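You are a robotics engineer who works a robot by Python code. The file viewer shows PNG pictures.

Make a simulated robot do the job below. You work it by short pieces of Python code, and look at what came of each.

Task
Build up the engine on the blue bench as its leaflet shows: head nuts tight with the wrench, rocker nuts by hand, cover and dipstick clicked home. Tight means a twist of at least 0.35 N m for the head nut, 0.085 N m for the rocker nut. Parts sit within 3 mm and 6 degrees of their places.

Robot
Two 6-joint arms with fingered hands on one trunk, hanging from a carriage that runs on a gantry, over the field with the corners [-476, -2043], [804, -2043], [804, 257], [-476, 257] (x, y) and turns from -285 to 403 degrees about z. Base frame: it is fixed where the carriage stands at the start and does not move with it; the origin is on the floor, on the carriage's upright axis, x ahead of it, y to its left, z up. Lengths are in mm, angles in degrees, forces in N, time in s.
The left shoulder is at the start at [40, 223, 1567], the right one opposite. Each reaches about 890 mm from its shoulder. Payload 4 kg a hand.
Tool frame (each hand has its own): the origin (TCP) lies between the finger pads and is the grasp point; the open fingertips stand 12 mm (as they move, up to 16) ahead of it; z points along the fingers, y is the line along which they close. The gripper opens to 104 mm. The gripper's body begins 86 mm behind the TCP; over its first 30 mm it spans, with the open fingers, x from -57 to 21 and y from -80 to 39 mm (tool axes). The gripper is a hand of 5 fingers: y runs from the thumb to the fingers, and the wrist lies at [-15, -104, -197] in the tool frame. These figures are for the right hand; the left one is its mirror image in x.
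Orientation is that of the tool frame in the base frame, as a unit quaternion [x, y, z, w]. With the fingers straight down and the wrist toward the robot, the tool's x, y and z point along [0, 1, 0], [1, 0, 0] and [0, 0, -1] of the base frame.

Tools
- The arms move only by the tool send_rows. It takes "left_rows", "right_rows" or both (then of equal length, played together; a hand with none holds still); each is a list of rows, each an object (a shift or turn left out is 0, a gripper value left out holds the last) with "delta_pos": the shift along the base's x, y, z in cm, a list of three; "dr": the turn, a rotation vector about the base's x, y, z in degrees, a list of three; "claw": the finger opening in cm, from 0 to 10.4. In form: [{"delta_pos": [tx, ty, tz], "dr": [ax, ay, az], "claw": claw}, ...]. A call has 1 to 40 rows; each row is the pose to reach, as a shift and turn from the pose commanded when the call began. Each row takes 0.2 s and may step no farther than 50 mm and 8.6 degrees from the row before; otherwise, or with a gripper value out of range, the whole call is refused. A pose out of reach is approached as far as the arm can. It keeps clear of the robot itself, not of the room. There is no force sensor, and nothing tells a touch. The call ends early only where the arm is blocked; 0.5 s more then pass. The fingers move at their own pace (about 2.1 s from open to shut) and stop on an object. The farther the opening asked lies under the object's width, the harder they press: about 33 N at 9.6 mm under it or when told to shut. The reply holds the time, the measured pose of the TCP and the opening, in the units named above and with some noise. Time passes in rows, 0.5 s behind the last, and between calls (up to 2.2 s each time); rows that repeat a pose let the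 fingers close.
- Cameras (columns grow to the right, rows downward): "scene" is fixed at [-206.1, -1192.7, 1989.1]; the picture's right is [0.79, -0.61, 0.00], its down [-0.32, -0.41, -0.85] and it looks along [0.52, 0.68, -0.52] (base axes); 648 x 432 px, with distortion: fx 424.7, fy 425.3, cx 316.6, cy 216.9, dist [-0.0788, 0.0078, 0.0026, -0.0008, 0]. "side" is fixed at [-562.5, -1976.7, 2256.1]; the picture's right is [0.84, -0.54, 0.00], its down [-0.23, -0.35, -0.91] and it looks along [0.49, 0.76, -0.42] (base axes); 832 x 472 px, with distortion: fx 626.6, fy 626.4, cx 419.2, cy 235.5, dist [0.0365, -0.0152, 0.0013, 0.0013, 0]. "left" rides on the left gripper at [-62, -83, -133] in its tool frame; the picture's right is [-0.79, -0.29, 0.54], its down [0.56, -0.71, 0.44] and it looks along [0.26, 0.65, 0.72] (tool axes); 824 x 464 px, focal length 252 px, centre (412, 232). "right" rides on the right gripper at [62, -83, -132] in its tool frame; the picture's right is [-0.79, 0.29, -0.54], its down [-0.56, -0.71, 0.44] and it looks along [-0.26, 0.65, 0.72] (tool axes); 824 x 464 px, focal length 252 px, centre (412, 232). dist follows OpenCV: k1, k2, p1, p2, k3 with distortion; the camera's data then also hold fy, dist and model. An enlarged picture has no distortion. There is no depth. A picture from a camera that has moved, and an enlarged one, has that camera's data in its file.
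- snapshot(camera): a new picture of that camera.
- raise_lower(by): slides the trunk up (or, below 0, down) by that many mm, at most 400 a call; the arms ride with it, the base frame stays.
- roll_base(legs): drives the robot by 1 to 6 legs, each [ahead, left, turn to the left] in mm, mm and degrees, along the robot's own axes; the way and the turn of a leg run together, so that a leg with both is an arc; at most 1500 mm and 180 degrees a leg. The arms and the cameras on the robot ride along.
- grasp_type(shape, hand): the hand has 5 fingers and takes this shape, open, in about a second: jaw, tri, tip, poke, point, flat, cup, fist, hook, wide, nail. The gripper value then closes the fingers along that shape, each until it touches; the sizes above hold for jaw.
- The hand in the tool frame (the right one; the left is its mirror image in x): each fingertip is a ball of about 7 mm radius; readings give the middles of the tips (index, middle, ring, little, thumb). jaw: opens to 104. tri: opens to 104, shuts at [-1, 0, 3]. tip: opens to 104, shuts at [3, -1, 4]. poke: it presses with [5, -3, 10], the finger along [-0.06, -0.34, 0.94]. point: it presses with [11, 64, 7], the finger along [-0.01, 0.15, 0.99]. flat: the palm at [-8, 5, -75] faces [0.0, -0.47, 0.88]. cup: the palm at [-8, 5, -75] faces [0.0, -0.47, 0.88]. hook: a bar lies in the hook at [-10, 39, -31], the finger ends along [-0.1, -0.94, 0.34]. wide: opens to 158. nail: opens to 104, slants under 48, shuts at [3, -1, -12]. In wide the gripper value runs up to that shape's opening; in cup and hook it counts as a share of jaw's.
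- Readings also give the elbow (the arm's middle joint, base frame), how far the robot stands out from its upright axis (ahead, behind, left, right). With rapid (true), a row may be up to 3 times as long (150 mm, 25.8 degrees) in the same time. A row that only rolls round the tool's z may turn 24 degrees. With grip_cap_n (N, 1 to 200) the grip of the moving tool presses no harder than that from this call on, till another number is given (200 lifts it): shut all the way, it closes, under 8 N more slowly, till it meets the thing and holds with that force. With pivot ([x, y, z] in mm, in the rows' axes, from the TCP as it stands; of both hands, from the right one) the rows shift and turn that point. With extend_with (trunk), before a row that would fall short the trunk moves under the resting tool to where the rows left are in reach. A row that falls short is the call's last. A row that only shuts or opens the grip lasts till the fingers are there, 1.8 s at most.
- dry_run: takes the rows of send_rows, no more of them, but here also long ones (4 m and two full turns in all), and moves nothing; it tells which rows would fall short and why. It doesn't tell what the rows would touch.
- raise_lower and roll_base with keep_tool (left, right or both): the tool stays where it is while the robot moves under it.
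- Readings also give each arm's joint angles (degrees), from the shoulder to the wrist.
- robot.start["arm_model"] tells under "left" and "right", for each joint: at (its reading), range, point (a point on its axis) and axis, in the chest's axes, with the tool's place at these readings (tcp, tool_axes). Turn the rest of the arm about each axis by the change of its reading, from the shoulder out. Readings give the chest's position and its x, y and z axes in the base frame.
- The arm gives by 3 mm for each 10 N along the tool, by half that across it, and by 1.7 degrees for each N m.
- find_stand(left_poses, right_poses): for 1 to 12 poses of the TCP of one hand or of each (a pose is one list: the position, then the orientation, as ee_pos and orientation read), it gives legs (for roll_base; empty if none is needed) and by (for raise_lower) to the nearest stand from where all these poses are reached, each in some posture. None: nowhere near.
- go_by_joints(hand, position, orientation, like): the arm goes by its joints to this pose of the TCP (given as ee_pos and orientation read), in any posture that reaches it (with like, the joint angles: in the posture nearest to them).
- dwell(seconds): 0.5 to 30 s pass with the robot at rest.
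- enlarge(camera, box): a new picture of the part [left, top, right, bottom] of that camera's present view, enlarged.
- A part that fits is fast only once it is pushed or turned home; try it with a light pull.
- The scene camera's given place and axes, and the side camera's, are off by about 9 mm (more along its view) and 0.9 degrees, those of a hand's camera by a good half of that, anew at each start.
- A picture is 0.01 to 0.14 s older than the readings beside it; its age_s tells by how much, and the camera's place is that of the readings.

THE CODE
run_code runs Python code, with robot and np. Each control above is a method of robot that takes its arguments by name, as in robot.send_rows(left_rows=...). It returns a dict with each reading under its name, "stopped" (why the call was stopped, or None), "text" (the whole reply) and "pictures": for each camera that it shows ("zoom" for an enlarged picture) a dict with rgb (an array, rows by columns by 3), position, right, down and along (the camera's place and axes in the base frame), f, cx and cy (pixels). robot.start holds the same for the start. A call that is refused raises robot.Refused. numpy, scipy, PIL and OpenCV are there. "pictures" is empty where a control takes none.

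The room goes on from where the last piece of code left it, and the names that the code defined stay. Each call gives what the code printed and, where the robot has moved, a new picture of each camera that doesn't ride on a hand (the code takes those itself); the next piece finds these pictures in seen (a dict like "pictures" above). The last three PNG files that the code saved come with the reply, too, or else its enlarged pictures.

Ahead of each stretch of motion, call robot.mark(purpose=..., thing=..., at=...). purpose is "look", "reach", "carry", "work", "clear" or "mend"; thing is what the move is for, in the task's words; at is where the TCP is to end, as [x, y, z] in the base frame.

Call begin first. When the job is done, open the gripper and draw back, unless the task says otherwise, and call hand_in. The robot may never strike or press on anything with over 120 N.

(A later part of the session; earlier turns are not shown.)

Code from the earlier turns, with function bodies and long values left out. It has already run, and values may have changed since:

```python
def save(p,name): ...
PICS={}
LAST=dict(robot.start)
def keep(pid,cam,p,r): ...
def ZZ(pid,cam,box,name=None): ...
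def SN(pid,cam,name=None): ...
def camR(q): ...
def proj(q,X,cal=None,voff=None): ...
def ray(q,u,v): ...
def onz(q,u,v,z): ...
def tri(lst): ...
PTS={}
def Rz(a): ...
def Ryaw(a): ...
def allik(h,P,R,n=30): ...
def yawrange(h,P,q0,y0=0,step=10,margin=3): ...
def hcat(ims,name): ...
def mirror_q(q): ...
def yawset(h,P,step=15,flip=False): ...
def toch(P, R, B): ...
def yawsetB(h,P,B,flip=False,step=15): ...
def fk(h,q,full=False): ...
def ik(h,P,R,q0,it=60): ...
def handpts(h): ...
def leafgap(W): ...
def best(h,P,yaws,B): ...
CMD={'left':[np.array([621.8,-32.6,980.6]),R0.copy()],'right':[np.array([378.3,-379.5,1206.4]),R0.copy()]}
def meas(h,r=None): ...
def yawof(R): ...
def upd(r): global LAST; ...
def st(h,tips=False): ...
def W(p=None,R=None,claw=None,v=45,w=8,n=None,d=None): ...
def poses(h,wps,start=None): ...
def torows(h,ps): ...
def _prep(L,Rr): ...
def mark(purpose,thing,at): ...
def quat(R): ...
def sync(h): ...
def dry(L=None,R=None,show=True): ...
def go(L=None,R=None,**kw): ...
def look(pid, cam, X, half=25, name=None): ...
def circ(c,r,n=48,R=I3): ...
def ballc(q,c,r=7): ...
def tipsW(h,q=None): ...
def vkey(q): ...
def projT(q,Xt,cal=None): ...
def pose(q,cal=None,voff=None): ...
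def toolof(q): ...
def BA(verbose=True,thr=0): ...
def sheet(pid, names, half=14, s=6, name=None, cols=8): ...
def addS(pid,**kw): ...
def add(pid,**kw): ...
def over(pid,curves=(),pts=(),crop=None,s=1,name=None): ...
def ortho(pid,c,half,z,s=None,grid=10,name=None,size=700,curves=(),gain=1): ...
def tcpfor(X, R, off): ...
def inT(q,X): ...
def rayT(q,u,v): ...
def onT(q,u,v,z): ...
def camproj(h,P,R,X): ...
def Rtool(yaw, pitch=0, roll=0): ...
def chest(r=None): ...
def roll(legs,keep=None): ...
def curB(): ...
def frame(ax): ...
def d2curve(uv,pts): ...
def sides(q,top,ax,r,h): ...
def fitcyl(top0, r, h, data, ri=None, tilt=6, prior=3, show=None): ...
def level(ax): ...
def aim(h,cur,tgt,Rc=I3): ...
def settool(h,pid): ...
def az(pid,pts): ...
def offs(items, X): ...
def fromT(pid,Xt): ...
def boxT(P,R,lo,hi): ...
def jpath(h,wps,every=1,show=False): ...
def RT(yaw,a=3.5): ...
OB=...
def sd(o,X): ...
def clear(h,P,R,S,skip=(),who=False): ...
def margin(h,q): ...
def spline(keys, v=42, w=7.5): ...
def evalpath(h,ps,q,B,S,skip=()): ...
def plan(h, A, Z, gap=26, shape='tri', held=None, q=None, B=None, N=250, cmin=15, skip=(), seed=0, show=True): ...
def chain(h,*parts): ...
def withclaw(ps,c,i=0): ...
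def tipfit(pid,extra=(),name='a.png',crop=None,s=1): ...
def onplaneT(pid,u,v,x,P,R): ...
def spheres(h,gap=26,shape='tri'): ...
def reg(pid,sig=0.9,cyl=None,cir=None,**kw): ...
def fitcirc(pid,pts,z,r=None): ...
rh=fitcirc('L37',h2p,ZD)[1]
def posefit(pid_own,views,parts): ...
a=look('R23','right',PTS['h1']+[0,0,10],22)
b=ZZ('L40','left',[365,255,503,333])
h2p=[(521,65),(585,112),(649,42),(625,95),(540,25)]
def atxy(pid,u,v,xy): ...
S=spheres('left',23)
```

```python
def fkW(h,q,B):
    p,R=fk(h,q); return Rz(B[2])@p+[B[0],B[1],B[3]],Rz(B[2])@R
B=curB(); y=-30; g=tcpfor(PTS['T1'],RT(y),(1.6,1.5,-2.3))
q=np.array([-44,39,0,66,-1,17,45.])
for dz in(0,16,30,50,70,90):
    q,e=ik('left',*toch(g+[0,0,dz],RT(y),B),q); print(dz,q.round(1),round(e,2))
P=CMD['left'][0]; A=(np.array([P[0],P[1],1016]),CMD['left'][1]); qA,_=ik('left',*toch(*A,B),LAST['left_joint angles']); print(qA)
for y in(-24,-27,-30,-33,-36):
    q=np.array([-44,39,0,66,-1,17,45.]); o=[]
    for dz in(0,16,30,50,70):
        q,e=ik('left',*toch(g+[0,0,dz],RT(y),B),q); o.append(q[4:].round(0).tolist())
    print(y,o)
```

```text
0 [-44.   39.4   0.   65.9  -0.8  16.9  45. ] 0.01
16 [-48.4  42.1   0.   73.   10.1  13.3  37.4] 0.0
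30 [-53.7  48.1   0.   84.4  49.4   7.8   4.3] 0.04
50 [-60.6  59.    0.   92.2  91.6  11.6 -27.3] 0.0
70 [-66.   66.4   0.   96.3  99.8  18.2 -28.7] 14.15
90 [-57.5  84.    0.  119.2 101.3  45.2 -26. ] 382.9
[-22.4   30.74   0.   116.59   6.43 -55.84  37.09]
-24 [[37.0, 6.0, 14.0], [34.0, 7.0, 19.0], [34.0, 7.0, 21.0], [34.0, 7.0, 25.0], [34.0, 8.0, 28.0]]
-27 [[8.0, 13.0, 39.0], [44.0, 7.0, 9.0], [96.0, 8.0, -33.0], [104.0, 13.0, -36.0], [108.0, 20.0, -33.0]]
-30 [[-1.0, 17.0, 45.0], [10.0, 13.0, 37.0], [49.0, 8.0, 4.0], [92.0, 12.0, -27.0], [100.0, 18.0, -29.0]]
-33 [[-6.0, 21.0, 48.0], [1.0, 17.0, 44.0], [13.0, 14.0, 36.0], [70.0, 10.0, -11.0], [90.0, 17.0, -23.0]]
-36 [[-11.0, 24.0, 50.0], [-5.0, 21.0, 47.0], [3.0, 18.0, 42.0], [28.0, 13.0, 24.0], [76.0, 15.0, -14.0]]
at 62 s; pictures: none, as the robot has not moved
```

```python
def ikB(h,P,R,B,seed=None):
    sg=1 if h=='right' else -1; y=yawof(R)-B[2]; best_=(-99,None)
    for s in ([seed] if seed is not None else [])+[[0,20,0,80,a,-55,np.clip(-sg*y,-160,160)] for a in(0,70,-70)]:
        q,e=ik(h,*toch(P,R,B),s,40)
        if e<.3 and q[5]<0 and margin(h,q)>best_[0]: best_=(round(margin(h,q),1),q.round(0))
    return best_
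g=tcpfor(PTS['T1'],RT(-30),(1.6,1.5,-2.3)); g2=tcpfor(PTS['h2'],RT(-35),(1.6,1.5,16))
for B in([130,-500,-12,1490],[100,-480,-10,1490],[60,-460,-10,1490],[60,-420,-18,1490],[100,-520,0,1490],[30,-400,-20,1490]):
    print(B,'T1',ikB('left',g,RT(-30),B),ikB('left',g+[0,0,90],RT(-30),B),'h2',ikB('left',g2,RT(-35),B),ikB('left',g2+[0,0,70],RT(-35),B),'view',ikB('right',*CMD['right'],B))
```

```text
[130, -500, -12, 1490] T1 (np.float64(12.7), array([-30.,  40.,   0.,  87.,  77., -23., -49.])) (np.float64(2.6), array([-47.,  55.,   0., 105.,  53., -13., -10.])) h2 (np.float64(4.3), array([ -8.,  -9.,   0., 106.,  10., -61., -29.])) (np.float64(2.0), array([ -7., -11.,   0., 117.,   7., -74., -28.])) view (np.float64(29.4), array([ -9.,  17.,   0., 111.,  78., -45., -53.]))
[100, -480, -10, 1490] T1 (np.float64(19.6), array([-22.,  35.,   0.,  86.,  67., -30., -45.])) (np.float64(15.8), array([-35.,  48.,   0., 104.,  55., -26., -17.])) h2 (np.float64(0.8), array([ -1., -12.,   0.,  99.,   7., -61., -31.])) (np.float64(-2.0), array([  0., -15.,   0., 110.,   4., -74., -30.])) view (np.float64(33.0), array([ -6.,  21.,   0., 106.,  82., -43., -54.]))
[60, -460, -10, 1490] T1 (np.float64(24.0), array([-15.,  31.,   0.,  82.,  61., -34., -43.])) (np.float64(19.9), array([-25.,  42.,   0., 102.,  53., -35., -20.])) h2 (np.float64(1.1), array([  6., -13.,   0.,  90.,   6., -59., -29.])) (np.float64(-1.2), array([  7., -15.,   0., 101.,   3., -72., -28.])) view (np.float64(34.1), array([  2.,  21.,   0.,  97.,  84., -46., -56.]))
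[60, -420, -18, 1490] T1 (np.float64(14.9), array([-25.,  32.,   0.,  89.,  53., -25., -28.])) (np.float64(14.4), array([-37.,  44.,   0., 106.,  37., -24.,   1.])) h2 (np.float64(2.7), array([  3., -11.,   0.,  93.,   3., -57., -21.])) (np.float64(0.6), array([  4., -13.,   0., 105.,   0., -70., -21.])) view (np.float64(29.9), array([ 13.,  15.,   0.,  86.,  83., -56., -62.]))
[100, -520, 0, 1490] T1 (np.float64(27.6), array([ -7.,  31.,   0.,  76.,  68., -43., -58.])) (np.float64(21.0), array([-16.,  41.,   0.,  96.,  63., -44., -38.])) h2 (np.float64(-1.8), array([  4., -15.,   0.,  93.,   9., -64., -40.])) (np.float64(-4.9), array([  5., -19.,   0., 104.,   6., -76., -39.])) view (np.float64(17.1), array([-18.,  28.,   0., 114.,  80., -27., -47.]))
[30, -400, -20, 1490] T1 (np.float64(16.1), array([-22.,  31.,   0.,  87.,  49., -26., -25.])) (np.float64(17.6), array([-33.,  42.,   0., 105.,  37., -28.,   1.])) h2 (np.float64(4.9), array([  7.,  -9.,   0.,  88.,   2., -56., -18.])) (np.float64(3.3), array([  8., -11.,   0.,  99.,   0., -68., -17.])) view (np.float64(28.6), array([ 22.,  12.,   0.,  74.,  83., -59., -67.]))
at 62 s; pictures: none, as the robot has not moved
```

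```python
def legto(B1,B0=None):
    B0=B0 or curB(); th=B1[2]-B0[2]; k=np.sinc(np.radians(th)/2/np.pi)
    d=Rz(-(B0[2]+th/2))@[B1[0]-B0[0],B1[1]-B0[1],0]/k; return [float(d[0]),float(d[1]),float(th)]
def alongleg(leg,s,B0=None):
    B0=B0 or curB(); th=leg[2]*s; d=Rz(B0[2]+th/2)@[leg[0]*s,leg[1]*s,0]*np.sinc(np.radians(th)/2/np.pi); return [B0[0]+d[0],B0[1]+d[1],B0[2]+th,B0[3]]
def keepcheck(h,leg,pose_=None):
    P,R=pose_ or CMD[h]; q=np.array(LAST[h+'_joint angles']); o=[]
    for s in np.linspace(0,1,11):
        q,e=ik(h,*toch(P,R,alongleg(leg,s)),q); o.append(round(margin(h,q)) if e<.5 else 'X')
    print(h,o,q.round(0))
Bn=[80,-535,-10,1490]; leg=legto(Bn); print(leg)
print(ikB('left',g,RT(-30),Bn),ikB('left',g+[0,0,90],RT(-30),Bn),ikB('left',g2,RT(-40),Bn),ikB('left',g2+[0,0,70],RT(-40),Bn))
P=CMD['left'][0]; A=(np.array([P[0],P[1],1022]),CMD['left'][1])
keepcheck('left',leg,A); keepcheck('right',leg)
```

```text
[65.92171316075635, -32.548742002212315, 26.685398493523223]
(np.float64(20.9), array([-16.,  41.,   0.,  75.,  84., -32., -59.])) (np.float64(11.1), array([-32.,  55.,   0.,  96.,  76., -24., -33.])) (np.float64(12.6), array([  1.,  -0.,   0.,  98.,  21., -64., -33.])) (np.float64(12.6), array([  2.,  -1.,   0., 109.,  19., -76., -29.]))
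left [22, 23, 23, 24, 25, 25, 24, 21, 18, 15, 12] [ -1.  -1.   0. 111.   7. -70. -10.]
right [3, 5, 6, 7, 9, 11, 13, 15, 17, 19, 22] [ -4.   9.   0. 106.  69. -47. -52.]
at 62 s; pictures: none, as the robot has not moved
```

```python
go([W(A[0],v=30)])
mark('reach','second tappet',g)
r=roll([leg],keep='both')
CMD['left']=[meas('left')[0],Rz(yawof(meas('left')[1])-yawof(CMD['left'][1]))@CMD['left'][1]]
CMD['right']=list(meas('right'))
A=tuple(CMD['left'])
ps=plan('left',A,(g+[0,0,75],RT(-30)),cmin=25,gap=23)
go(chain('left',withclaw(ps,25),[W(g+[0,0,35],v=40),W(g+[0,0,18],v=17)]))
q=ZZ('L41','left',[365,255,503,333]); tipfit('L41',[circ(PTS['T1'],7,120)]); ZZ('L42','left',[330,0,824,464]); over('L42',pts=[PTS[n] for n in ('K1','P1','P2','N3','N4','B1','B2','HH')],name='b.png');
```

```text
left t 63.2 pos [ 589.7 -382.3 1023.5] yaw -19.8 err [-2.24 -1.19  1.5 ] [ 0.2  -0.01  0.06] gap 23.1 q [-23, 31, 0, 118, 6, -57, 38]
left t 67.6 pos [ 592.3 -391.1 1023.7] yaw -21.1 err [ 0.36 -9.99  1.7 ] [ 0.11 -0.26 -1.17] gap 23.1 q [-2, -1, 0, 111, 7, -70, -10]
right t 67.6 pos [ 549.3 -774.7 1057.9] yaw 24.1 err [ -6.44 -10.25   2.38] [ 0.07  0.02 -0.84] gap 103.7 q [-3, 10, 0, 106, 69, -48, -51]
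chest [  77.6 -535.6 1490.2] -11.1
plan rows 9 margin 12.3 clear 28.3 (want 25.0) step 11 q [-31.  53.   0.  93.  79. -24. -37.] via [[19.0, -5.0, 56.0, -0.0], [19.0, 21.0, -12.0, -14.0]]
left t 70.3 pos [487.9 -89.9 860.5] yaw -29.9 err [-1.74  0.34 -0.6 ] [-0.16 -0.32  0.06] gap 26.1 q [-21, 44, 0, 80, 84, -29, -54]
at 70 s; pictures: scene, side, a.png, b.png
```

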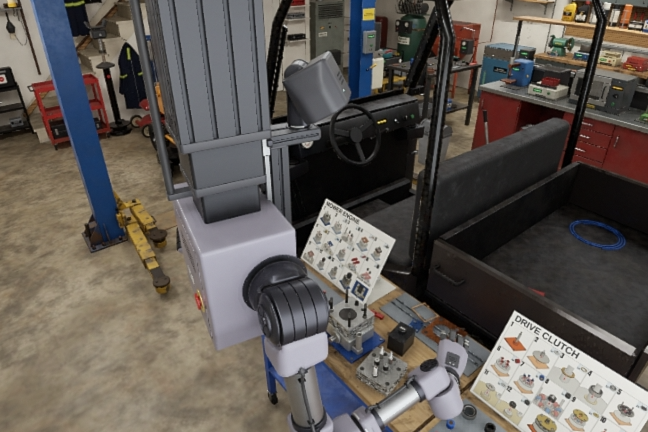

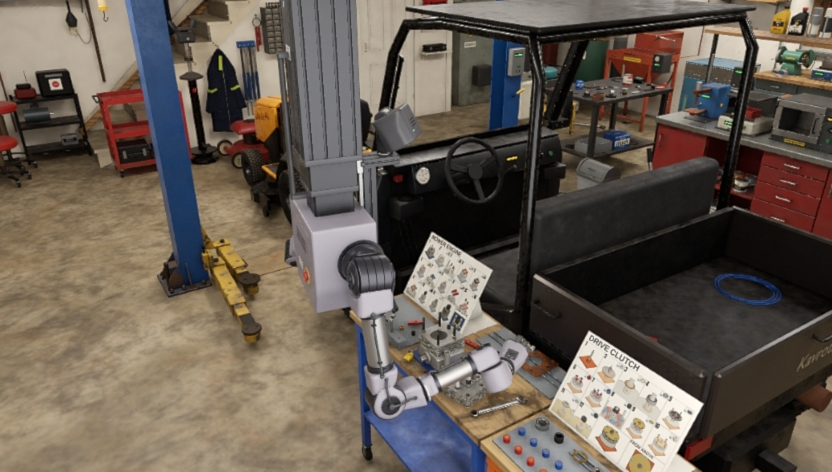

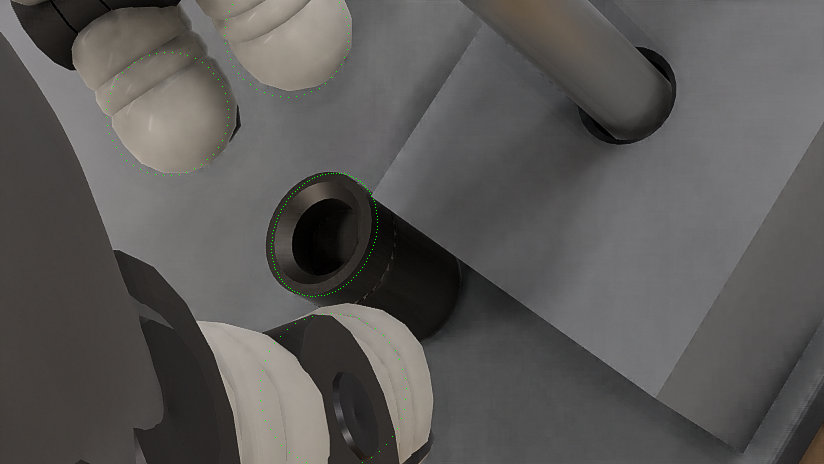

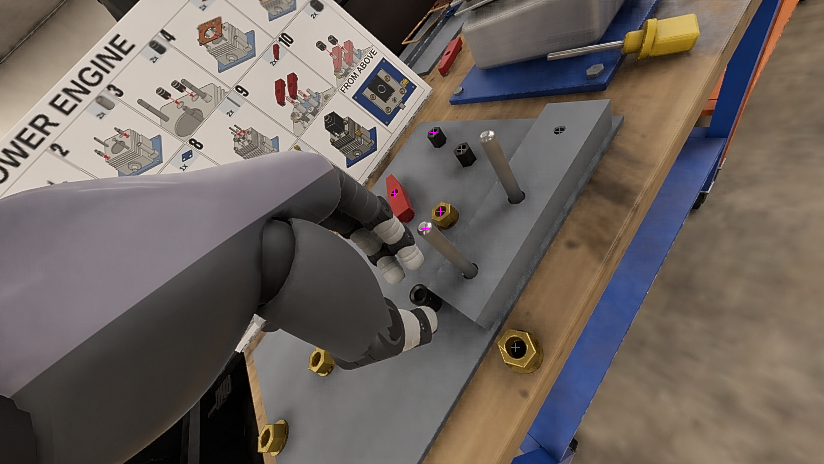

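```python
for n in('N1','N2','N3','N4','K1','B1','B2'): look('L43'+n,'left',PTS[n],18)
reg('L41',T1=(319,235))
print(toolof('L41')[0],CMD['left'][0],inT('L41',PTS['T1']))
settool('left','L41')
g=tcpfor(PTS['T1'],CMD['left'][1],(1.5,1.3,-2.0))
go([W(g+[0,0,9],n=1),W(g,n=1),W(n=1),W(claw=0,n=1)],cap=15); st('left',True)
ZZ('L44','left',[365,255,503,333],'a.png')
hcat([ortho('L43'+n,PTS[n],16,PTS[n][2],size=400,grid=5) for n in('N1','N2','N3','N4')],'b.png');
```

```text
L41 off [-0.16 -0.41 -0.16] [-0.01  0.01 -0.01] res [ 0.1 -0. ]
[488.27 -89.91 859.82] [489.64 -90.24 861.1 ] [ 1.99  1.77 14.49]
left t 72.3 pos [488.6 -89.5 846.5] yaw -29.9 err [-1.25  0.75  3.09] [-0.06 -0.26  0.06] gap 5.8 q [-18, 42, 0, 76, 86, -30, -59]
left t 72.3 pos [488.6 -89.5 846.5] yaw -29.9 err [-1.25  0.75  3.09] [-0.06 -0.26  0.06] gap 5.8 q [-18, 42, 0, 76, 86, -30, -59]
   tips [[-6.1, 9.2, 4.2], [10.1, 8.3, 4.0], [25.3, -7.3, -55.6], [41.8, -10.2, -62.2], [-0.1, -13.9, 3.1]]
at 72 s; pictures: scene, side, a.png, b.png
```

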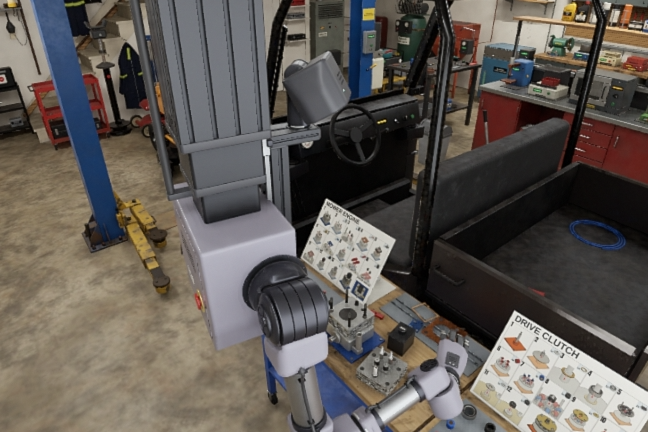

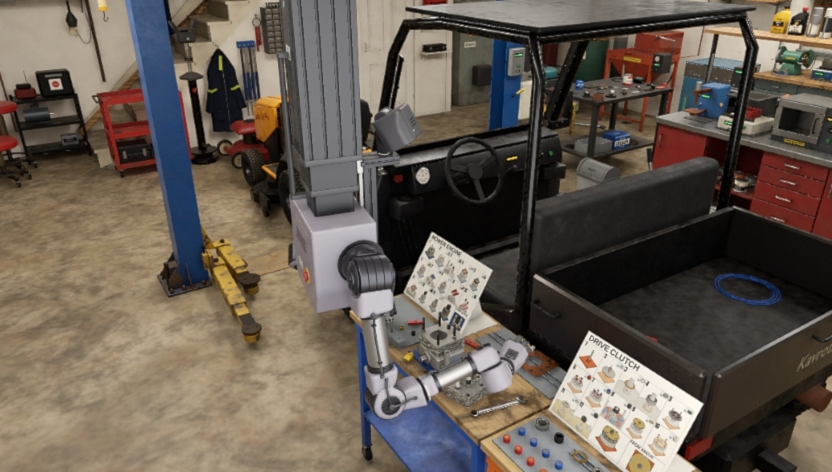

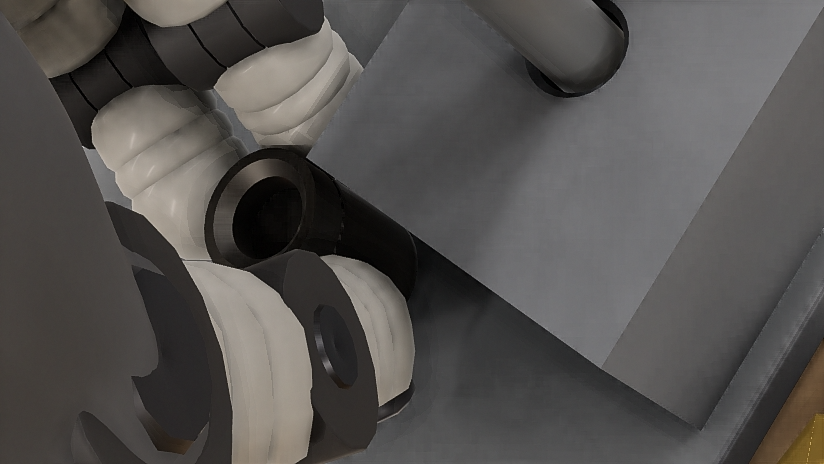

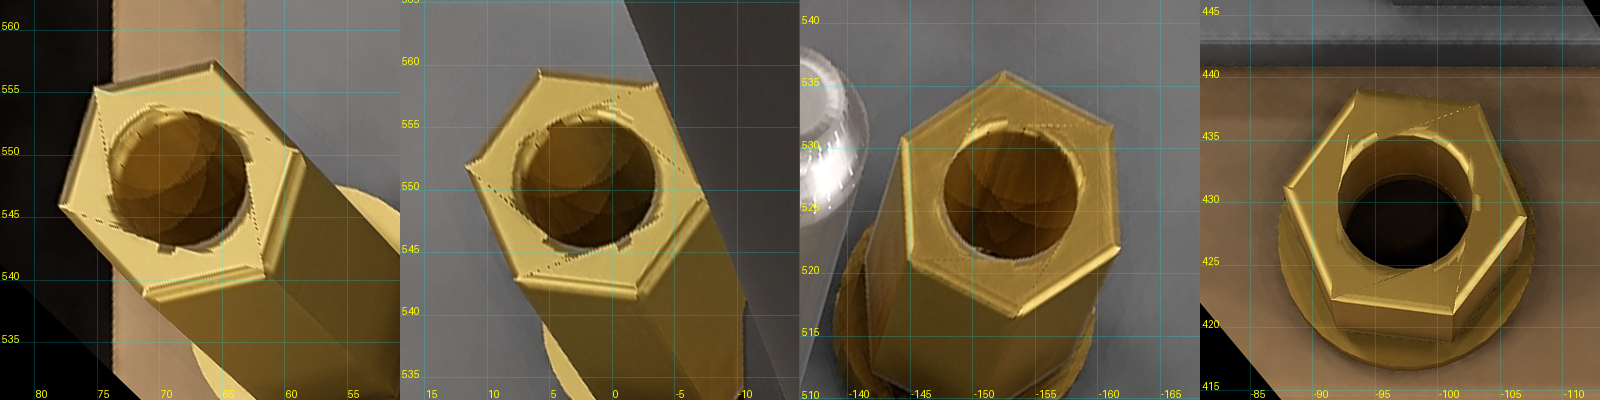

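```python
yH=-38; Z=(tcpfor(PTS['h2']+[0,0,7],RT(yH,4),(1.5,-1.5,18.5)),RT(yH,4))
A=(CMD['left'][0]+[0,0,70],CMD['left'][1])
ps=plan('left',A,(Z[0]+[0,0,62],Z[1]),gap=7,held=[[2,0,12,9]],cmin=20)
print([clear('left',Z[0]+[0,0,dz],Z[1],spheres('left',21),who=True,skip=('engine',)) for dz in(60,40,20,0,-10)])
mark('carry','second tappet',Z[0]-[0,0,10])
go(chain('left',[W(A[0]-[0,0,45],v=13),W(A[0],v=45)],ps,[W(Z[0]+[0,0,12],v=25),W(Z[0],v=12)]))
a=look('R24','right',PTS['h2']+[0,0,10],22,'a.png'); b=ZZ('L45','left',[365,255,503,333],'b.png'); look('C13','scene',PTS['h2']+[0,0,10],20,'c.png');
```

```text
plan rows 10 margin 13.3 clear 24.4 (want 20.0) step 16 q [  1.   0.   0. 110.  18. -74. -26.] via [[39.0, 3.0, 34.0, 25.0], [62.0, 4.0, 5.0, -3.0]]
[(np.float64(27.7), 'sC'), (np.float64(18.8), 'sC'), (np.float64(18.2), 'sC'), (np.float64(15.5), 'T_1'), (np.float64(12.4), 'T_1')]
left t 76.0 pos [ 593.9 -417.3  963. ] yaw -38.2 err [ 0.66 -1.09  3.14] [ 0.13 -0.16 -0.14] gap 6.1 q [0, 0, 0, 100, 19, -64, -30]
at 76 s; pictures: scene, side, a.png, b.png, c.png
```

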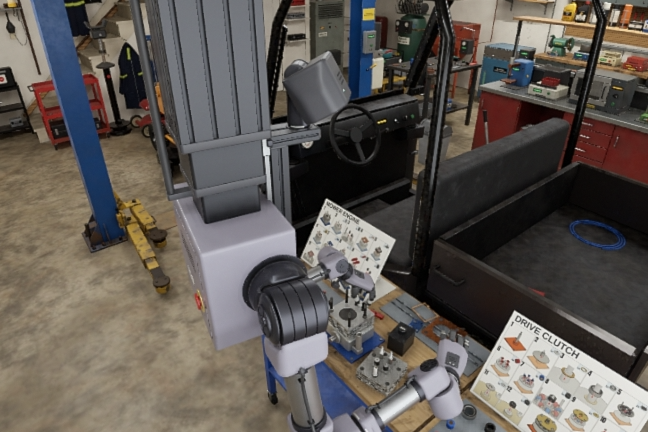

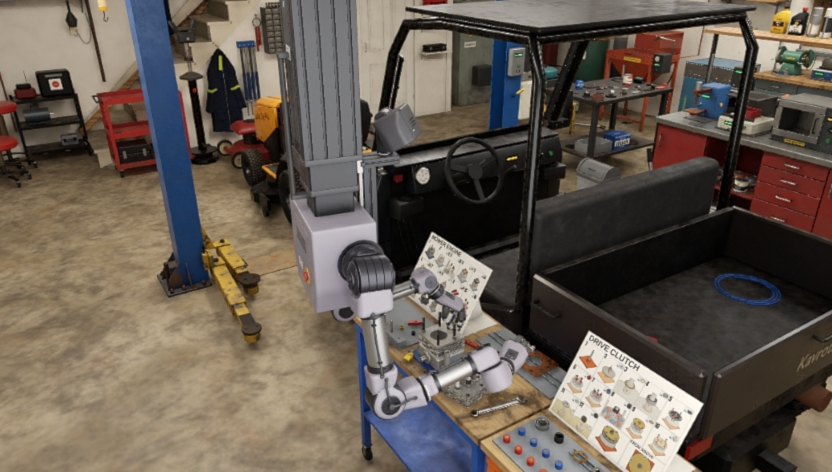

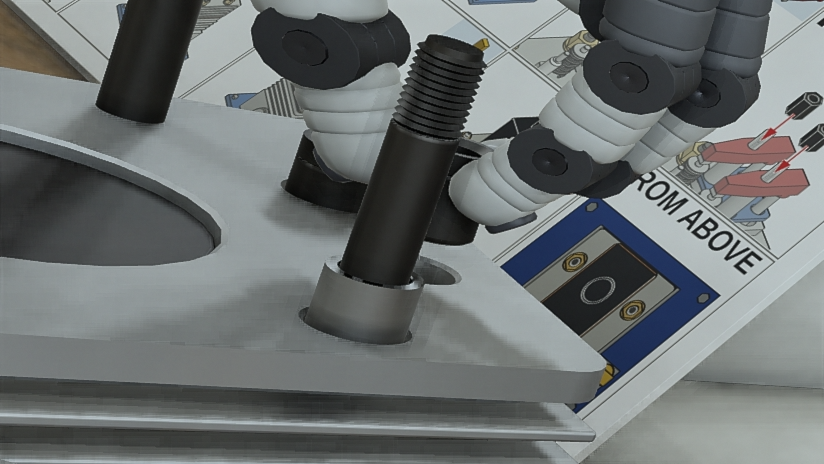

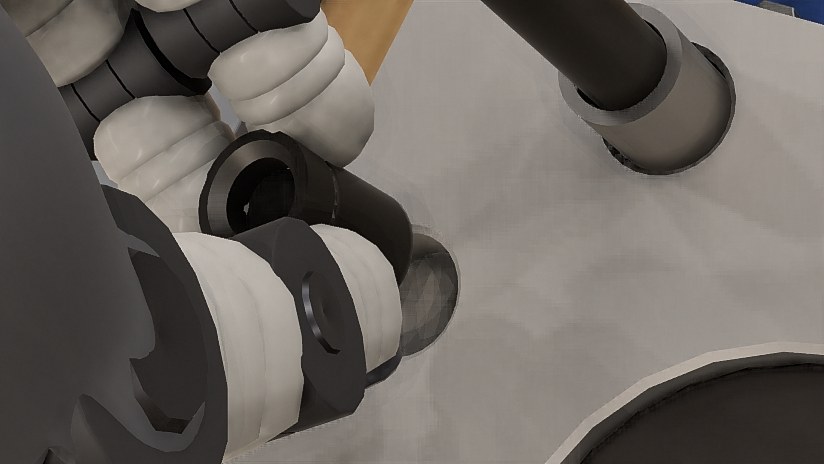

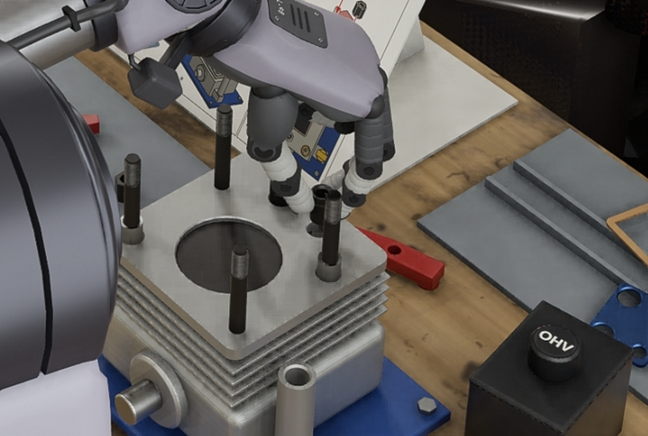

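```python
reg('L45',cir=[(PTS['h2'],rh,[(460,280),(445,240),(420,226),(445,332),(410,356)]),(PTS['cbC'],7.7,[(735,100),(715,52),(660,174),(700,158),(615,158)])])
reg('R24',sC=(451,47),cir=[(PTS['h2'],rh,[(461,278),(440,286),(435,260)]),(PTS['h1'],rh,[(281,183)])])
top,ax=fitcyl(toolof('L45')[0]+[0,0,2],7.0,20,{'L45':{'top':[(262,130),(305,175),(199,215),(220,160),(290,137)],'bot':[(412,240),(400,203),(403,278)],'side':[(350,172),(380,190)]},
  'R24':{'bot':[(430,241),(455,246),(472,241)],'side':[(477,224)],'top':[(465,141),(483,150)]}},show='a.png')
print(inT('L45',top),inT('L45',top-20*ax),PTS['h2'],toolof('L45')[0],CMD['left'][0])
```

```text
L45 off [ 0.17  0.51 -0.76] [0.01 0.   0.01] res [-0.1 -0.2 -0.8  0.5 -1.9  0.9  2.   0.6 -1.1  1.3]
R24 off [-1.26 -0.16 -0.46] [-0.03  0.13  0.08] res [ 1.5 -0.7  1.5 -0.4  1.6 -0.6]
top [ 593.77 -415.7   964.34] bottom [ 594.01 -416.51  944.36] tilt [-0.69  2.32] rms 1.07
[-0.22 -0.37 -3.1 ] [-0.79 -1.12 16.87] [ 594.  -414.9  934.3] [ 594.38 -415.88  961.27] [ 593.24 -416.21  959.86]
at 76 s; pictures: a.png
```

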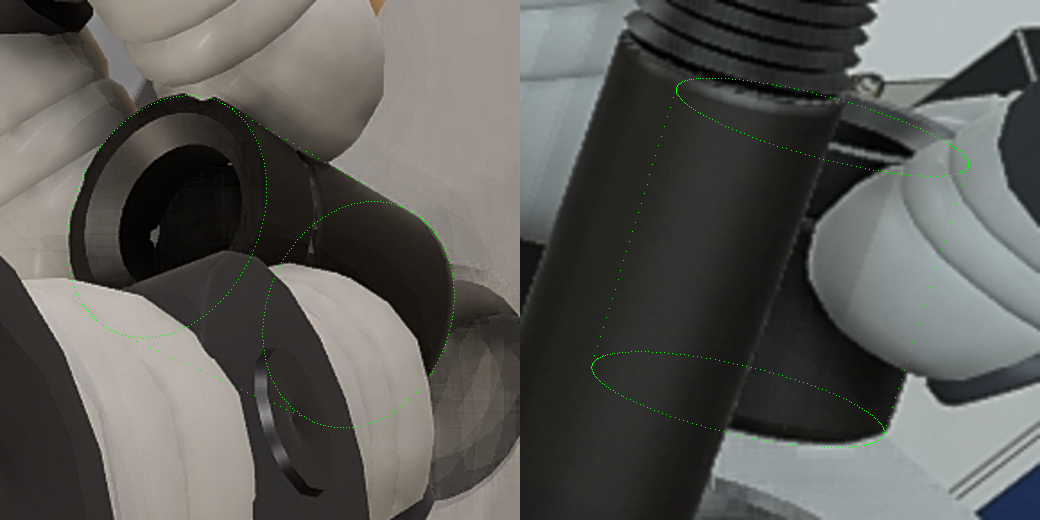

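```python
settool('left','L45'); tT,bT=inT('L45',top),inT('L45',top-20*ax)
axh=ax*.5+np.array([0,0,.5]); axh/=np.linalg.norm(axh)
P,R=aim('left',top-20*ax,PTS['h2']+[0,0,1.5],level(axh))
go([W(P,R,n=2)])
a=look('R25','right',PTS['h2']+[0,0,10],22); b=ZZ('L46','left',[365,255,503,333]); hcat([a['rgb'],b['rgb']],'a.png');
```

```text
left t 76.9 pos [ 593.9 -416.3  953. ] yaw -38.2 err [-0.57 -1.69  0.28] [-0.06 -0.15 -0.13] gap 6.1 q [0, 0, 0, 98, 18, -63, -30]
at 77 s; pictures: scene, side, a.png
```

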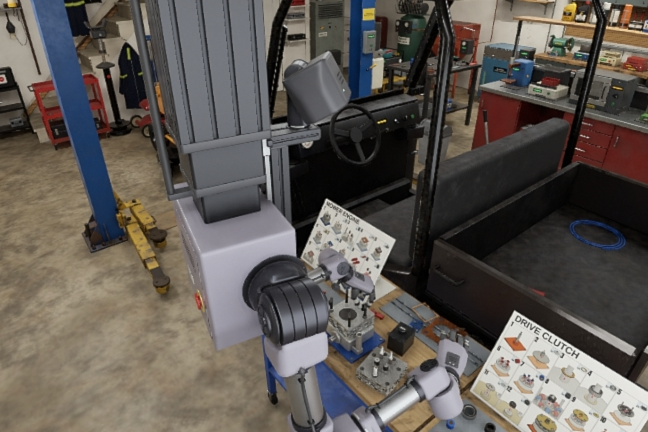

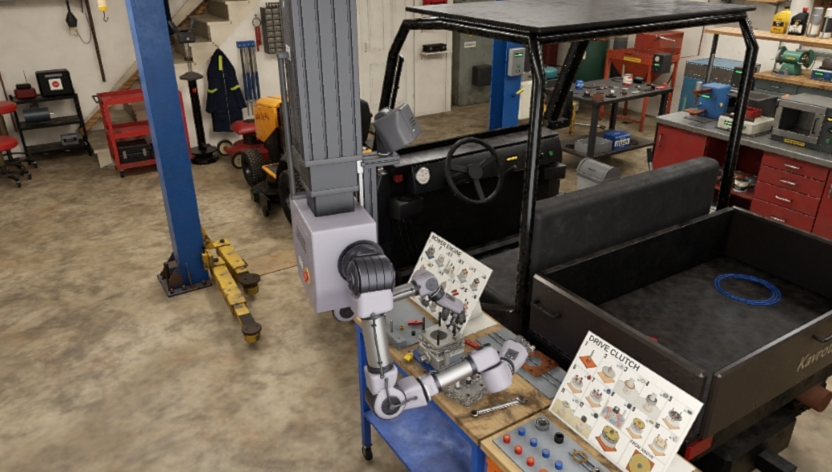

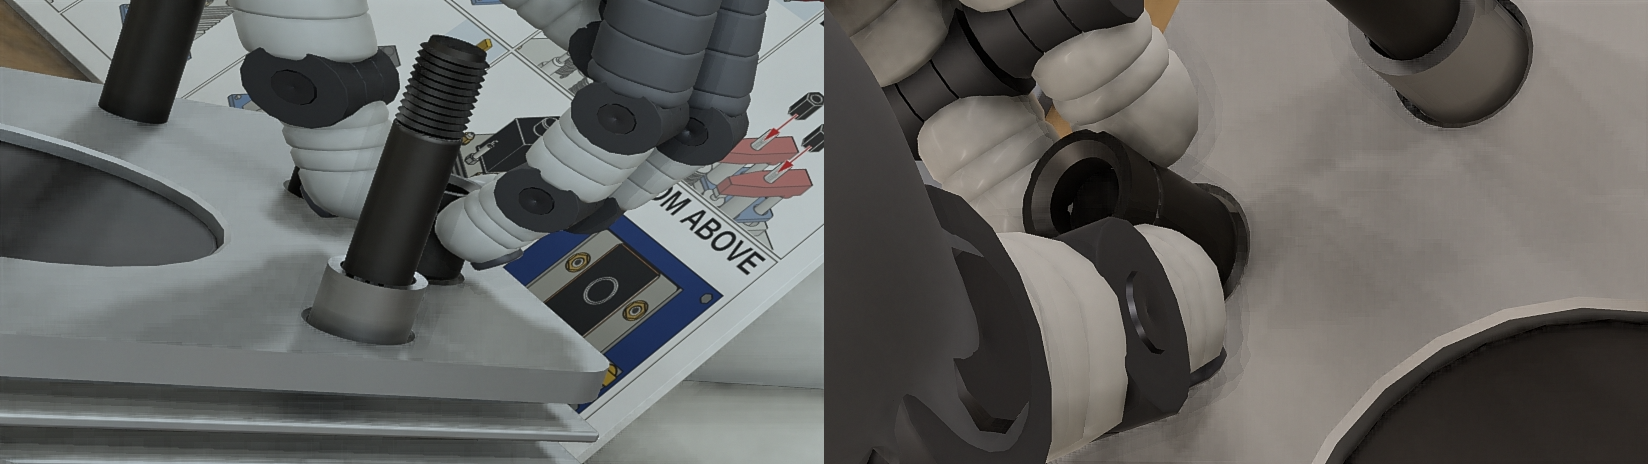

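```python
reg('L46',cir=[(PTS['h2'],rh,[(426,240),(405,194),(380,183),(414,280)]),(PTS['cbC'],7.7,[(709,50),(690,5),(635,127),(675,110),(588,112)])])
o=offs([('L46',fromT('L46',bT),[tuple(proj('L46',PTS['h2'])-.5)]),('R25',[(460,273)],[(458,278)])],PTS['h2'])
print(fromT('L46',bT))
assert np.linalg.norm(o)<1.3
go([W(d=-o,n=1),W(d=(0,0,-5),n=3)])
a=look('R26','right',PTS['h2']+[0,0,10],22); b=ZZ('L47','left',[365,255,503,333]); hcat([a['rgb'],b['rgb']],'a.png');
```

```text
L46 off [ 0.06 -1.01 -2.17] [-0.02  0.02  0.01] res [ 0.1 -0.3  0.1 -1.9  1.   0.5  0.6 -0.2  0.3]
L46 az -2 lat 0.06 target edges [0.]
R25 az 62 lat -0.02 target edges [0.]
offset [0.06 0.06]
[ 594.32 -414.85  934.82]
left t 78.0 pos [ 593.5 -415.9  948.4] yaw -38.2 err [-0.92 -1.23  0.68] [-0.06 -0.15 -0.13] gap 5.2 q [0, 0, 0, 98, 18, -62, -31]
at 78 s; pictures: scene, side, a.png
```

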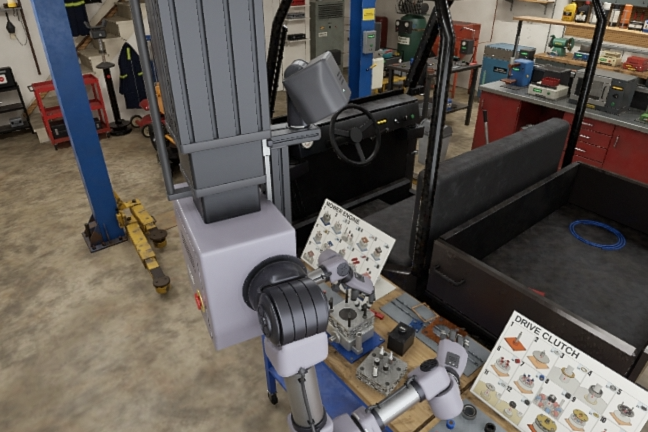

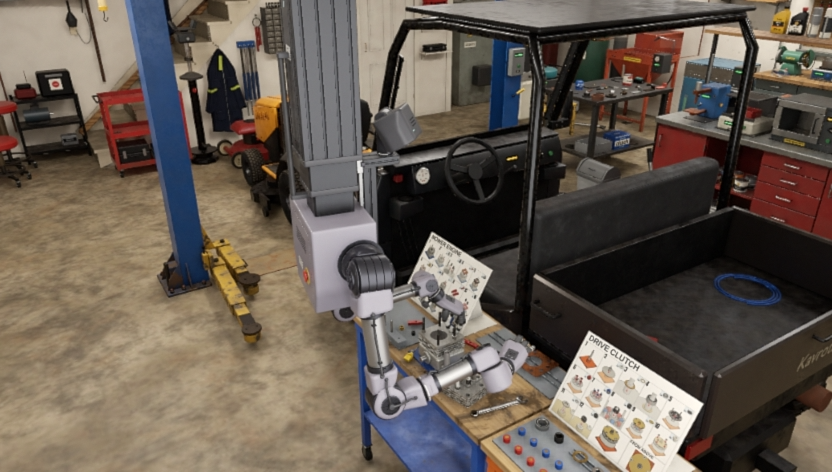

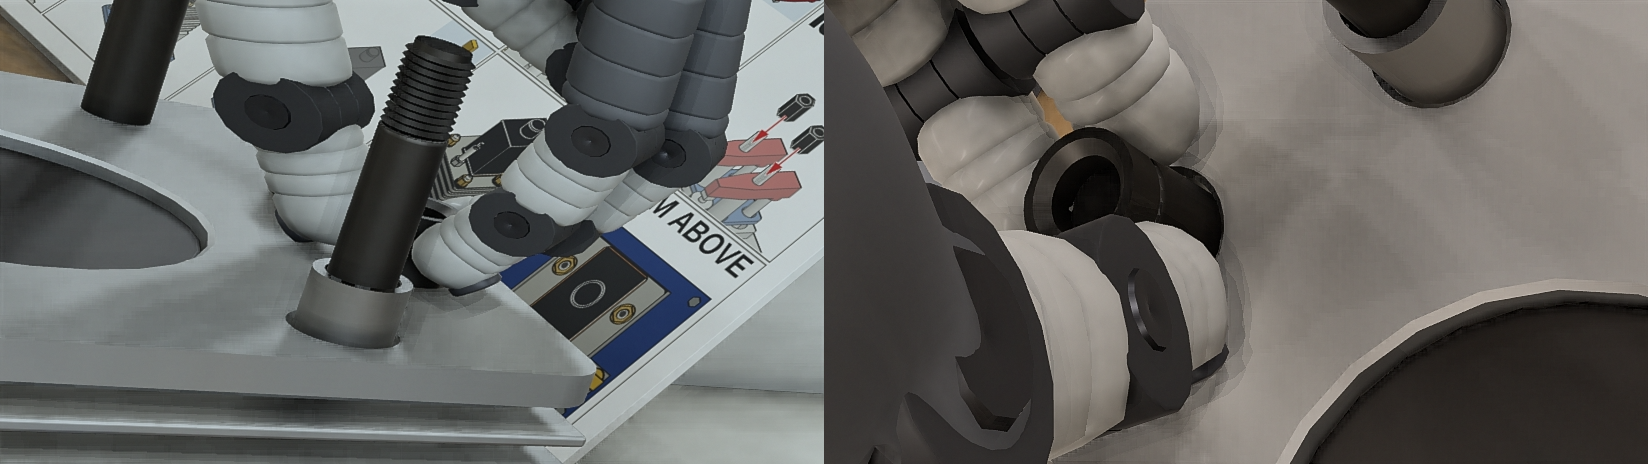

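```python
mark('clear','second tappet',CMD['left'][0]+[0,0,75])
go([W(claw=21,n=1),W(d=(0,0,16),v=8),W(d=(0,0,58),v=30)])
look('R27','right',PTS['h2']+[-30,0,10],45,'a.png'); SN('R28','right','b.png'); SN('L48','left','c.png');
```

```text
left t 80.3 pos [ 592.1 -415.6 1022.4] yaw -38.2 err [-2.32 -0.93  0.68] [-0.11 -0.31 -0.13] gap 21.6 q [1, -1, 0, 110, 16, -75, -27]
at 80 s; pictures: scene, side, a.png, b.png, c.png
```

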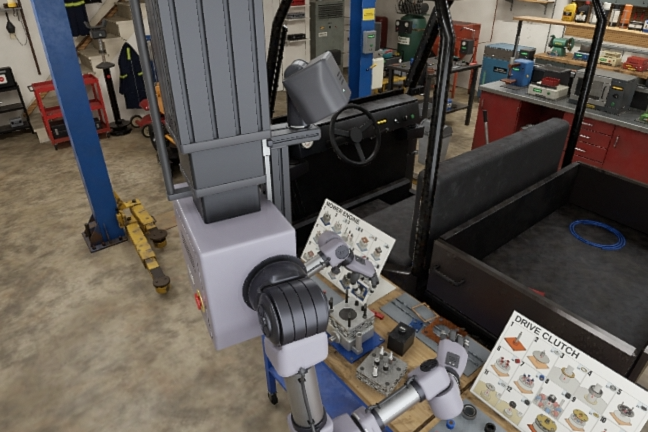

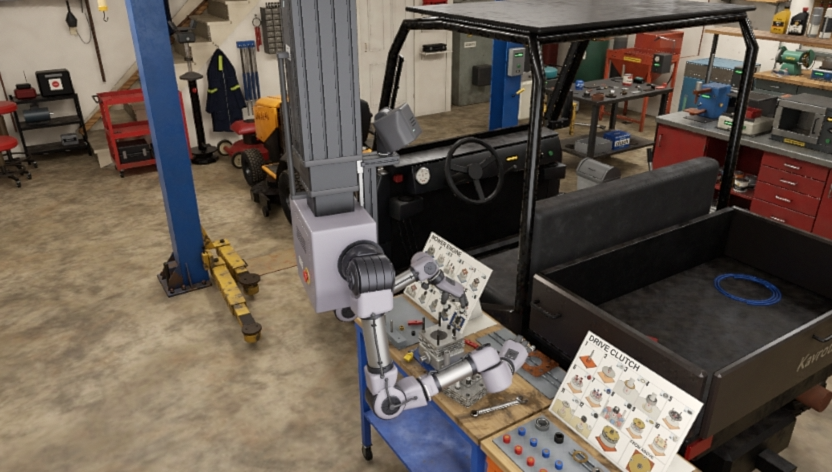

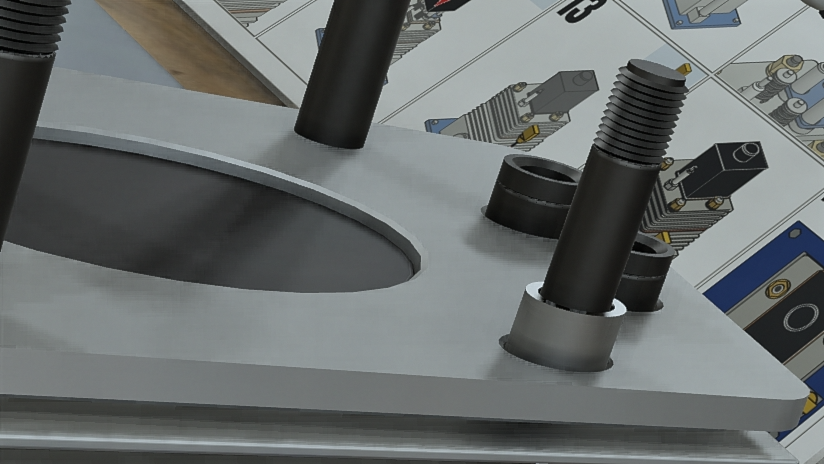

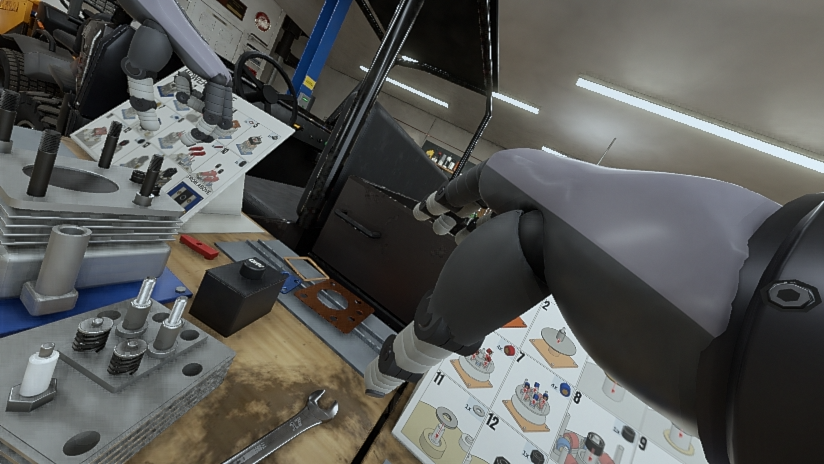

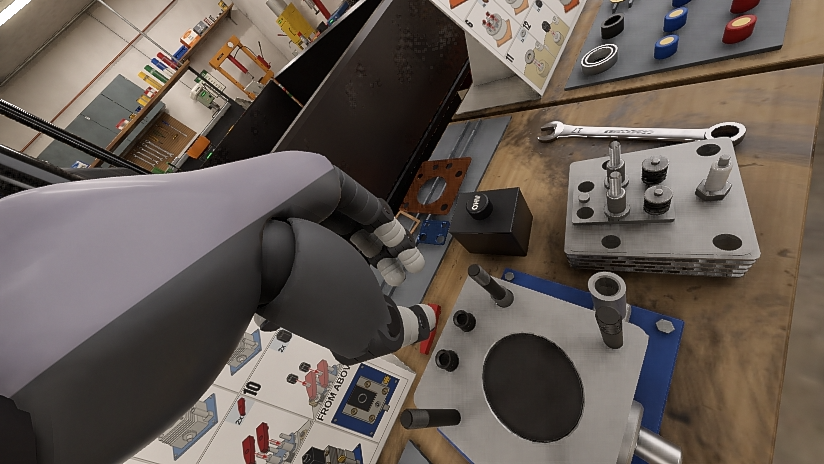

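```python
ZZ('R29','right',[265,245,405,345],'a.png'); ZZ('L49','left',[385,145,545,255],'b.png'); ZZ('L50','left',[530,110,790,290],'c.png');
ZZ('R30','right',[0,260,260,464]); ZZ('R31','right',[200,370,360,464]); ZZ('R32','right',[170,225,310,345]);
```

```text
at 80 s; pictures: a.png, b.png, c.png
```

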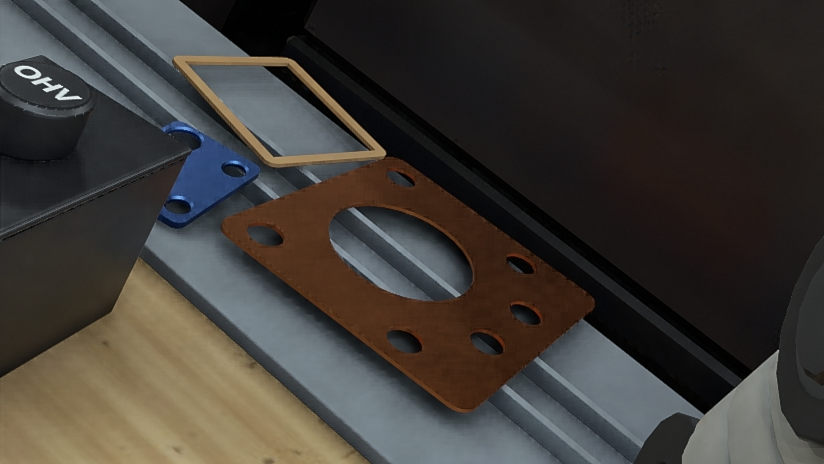

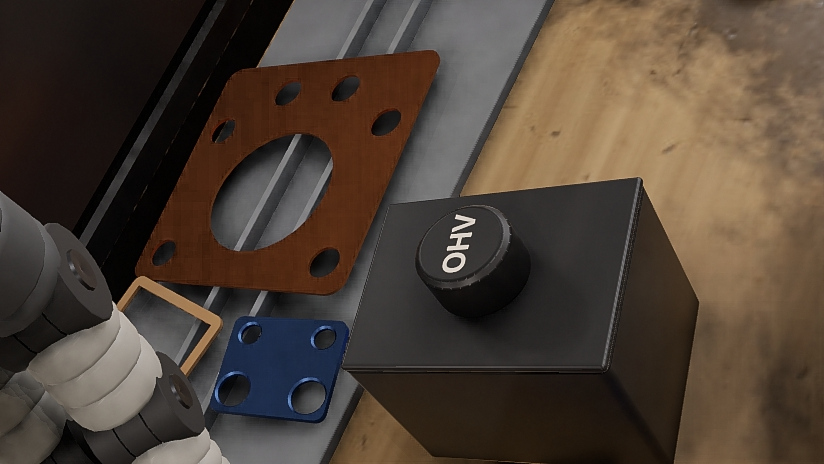

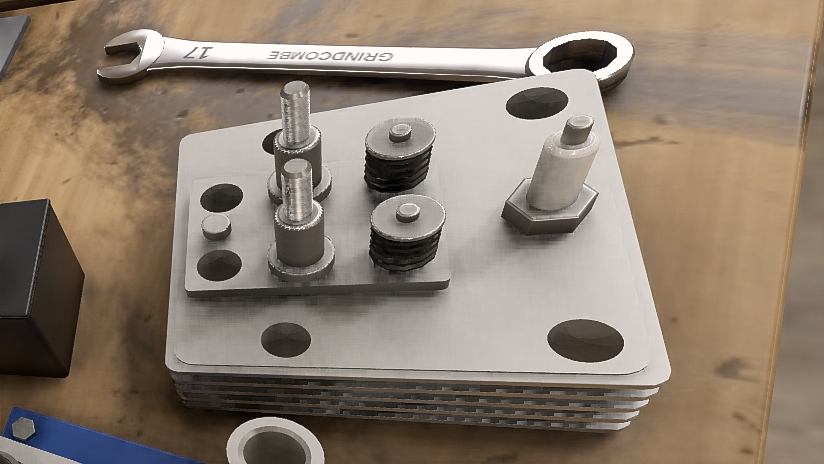

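```python
save(PICS['R30'],'a.png');save(PICS['R31'],'b.png');save(PICS['R32'],'c.png')
```

```text
at 80 s; pictures: a.png, b.png, c.png
```

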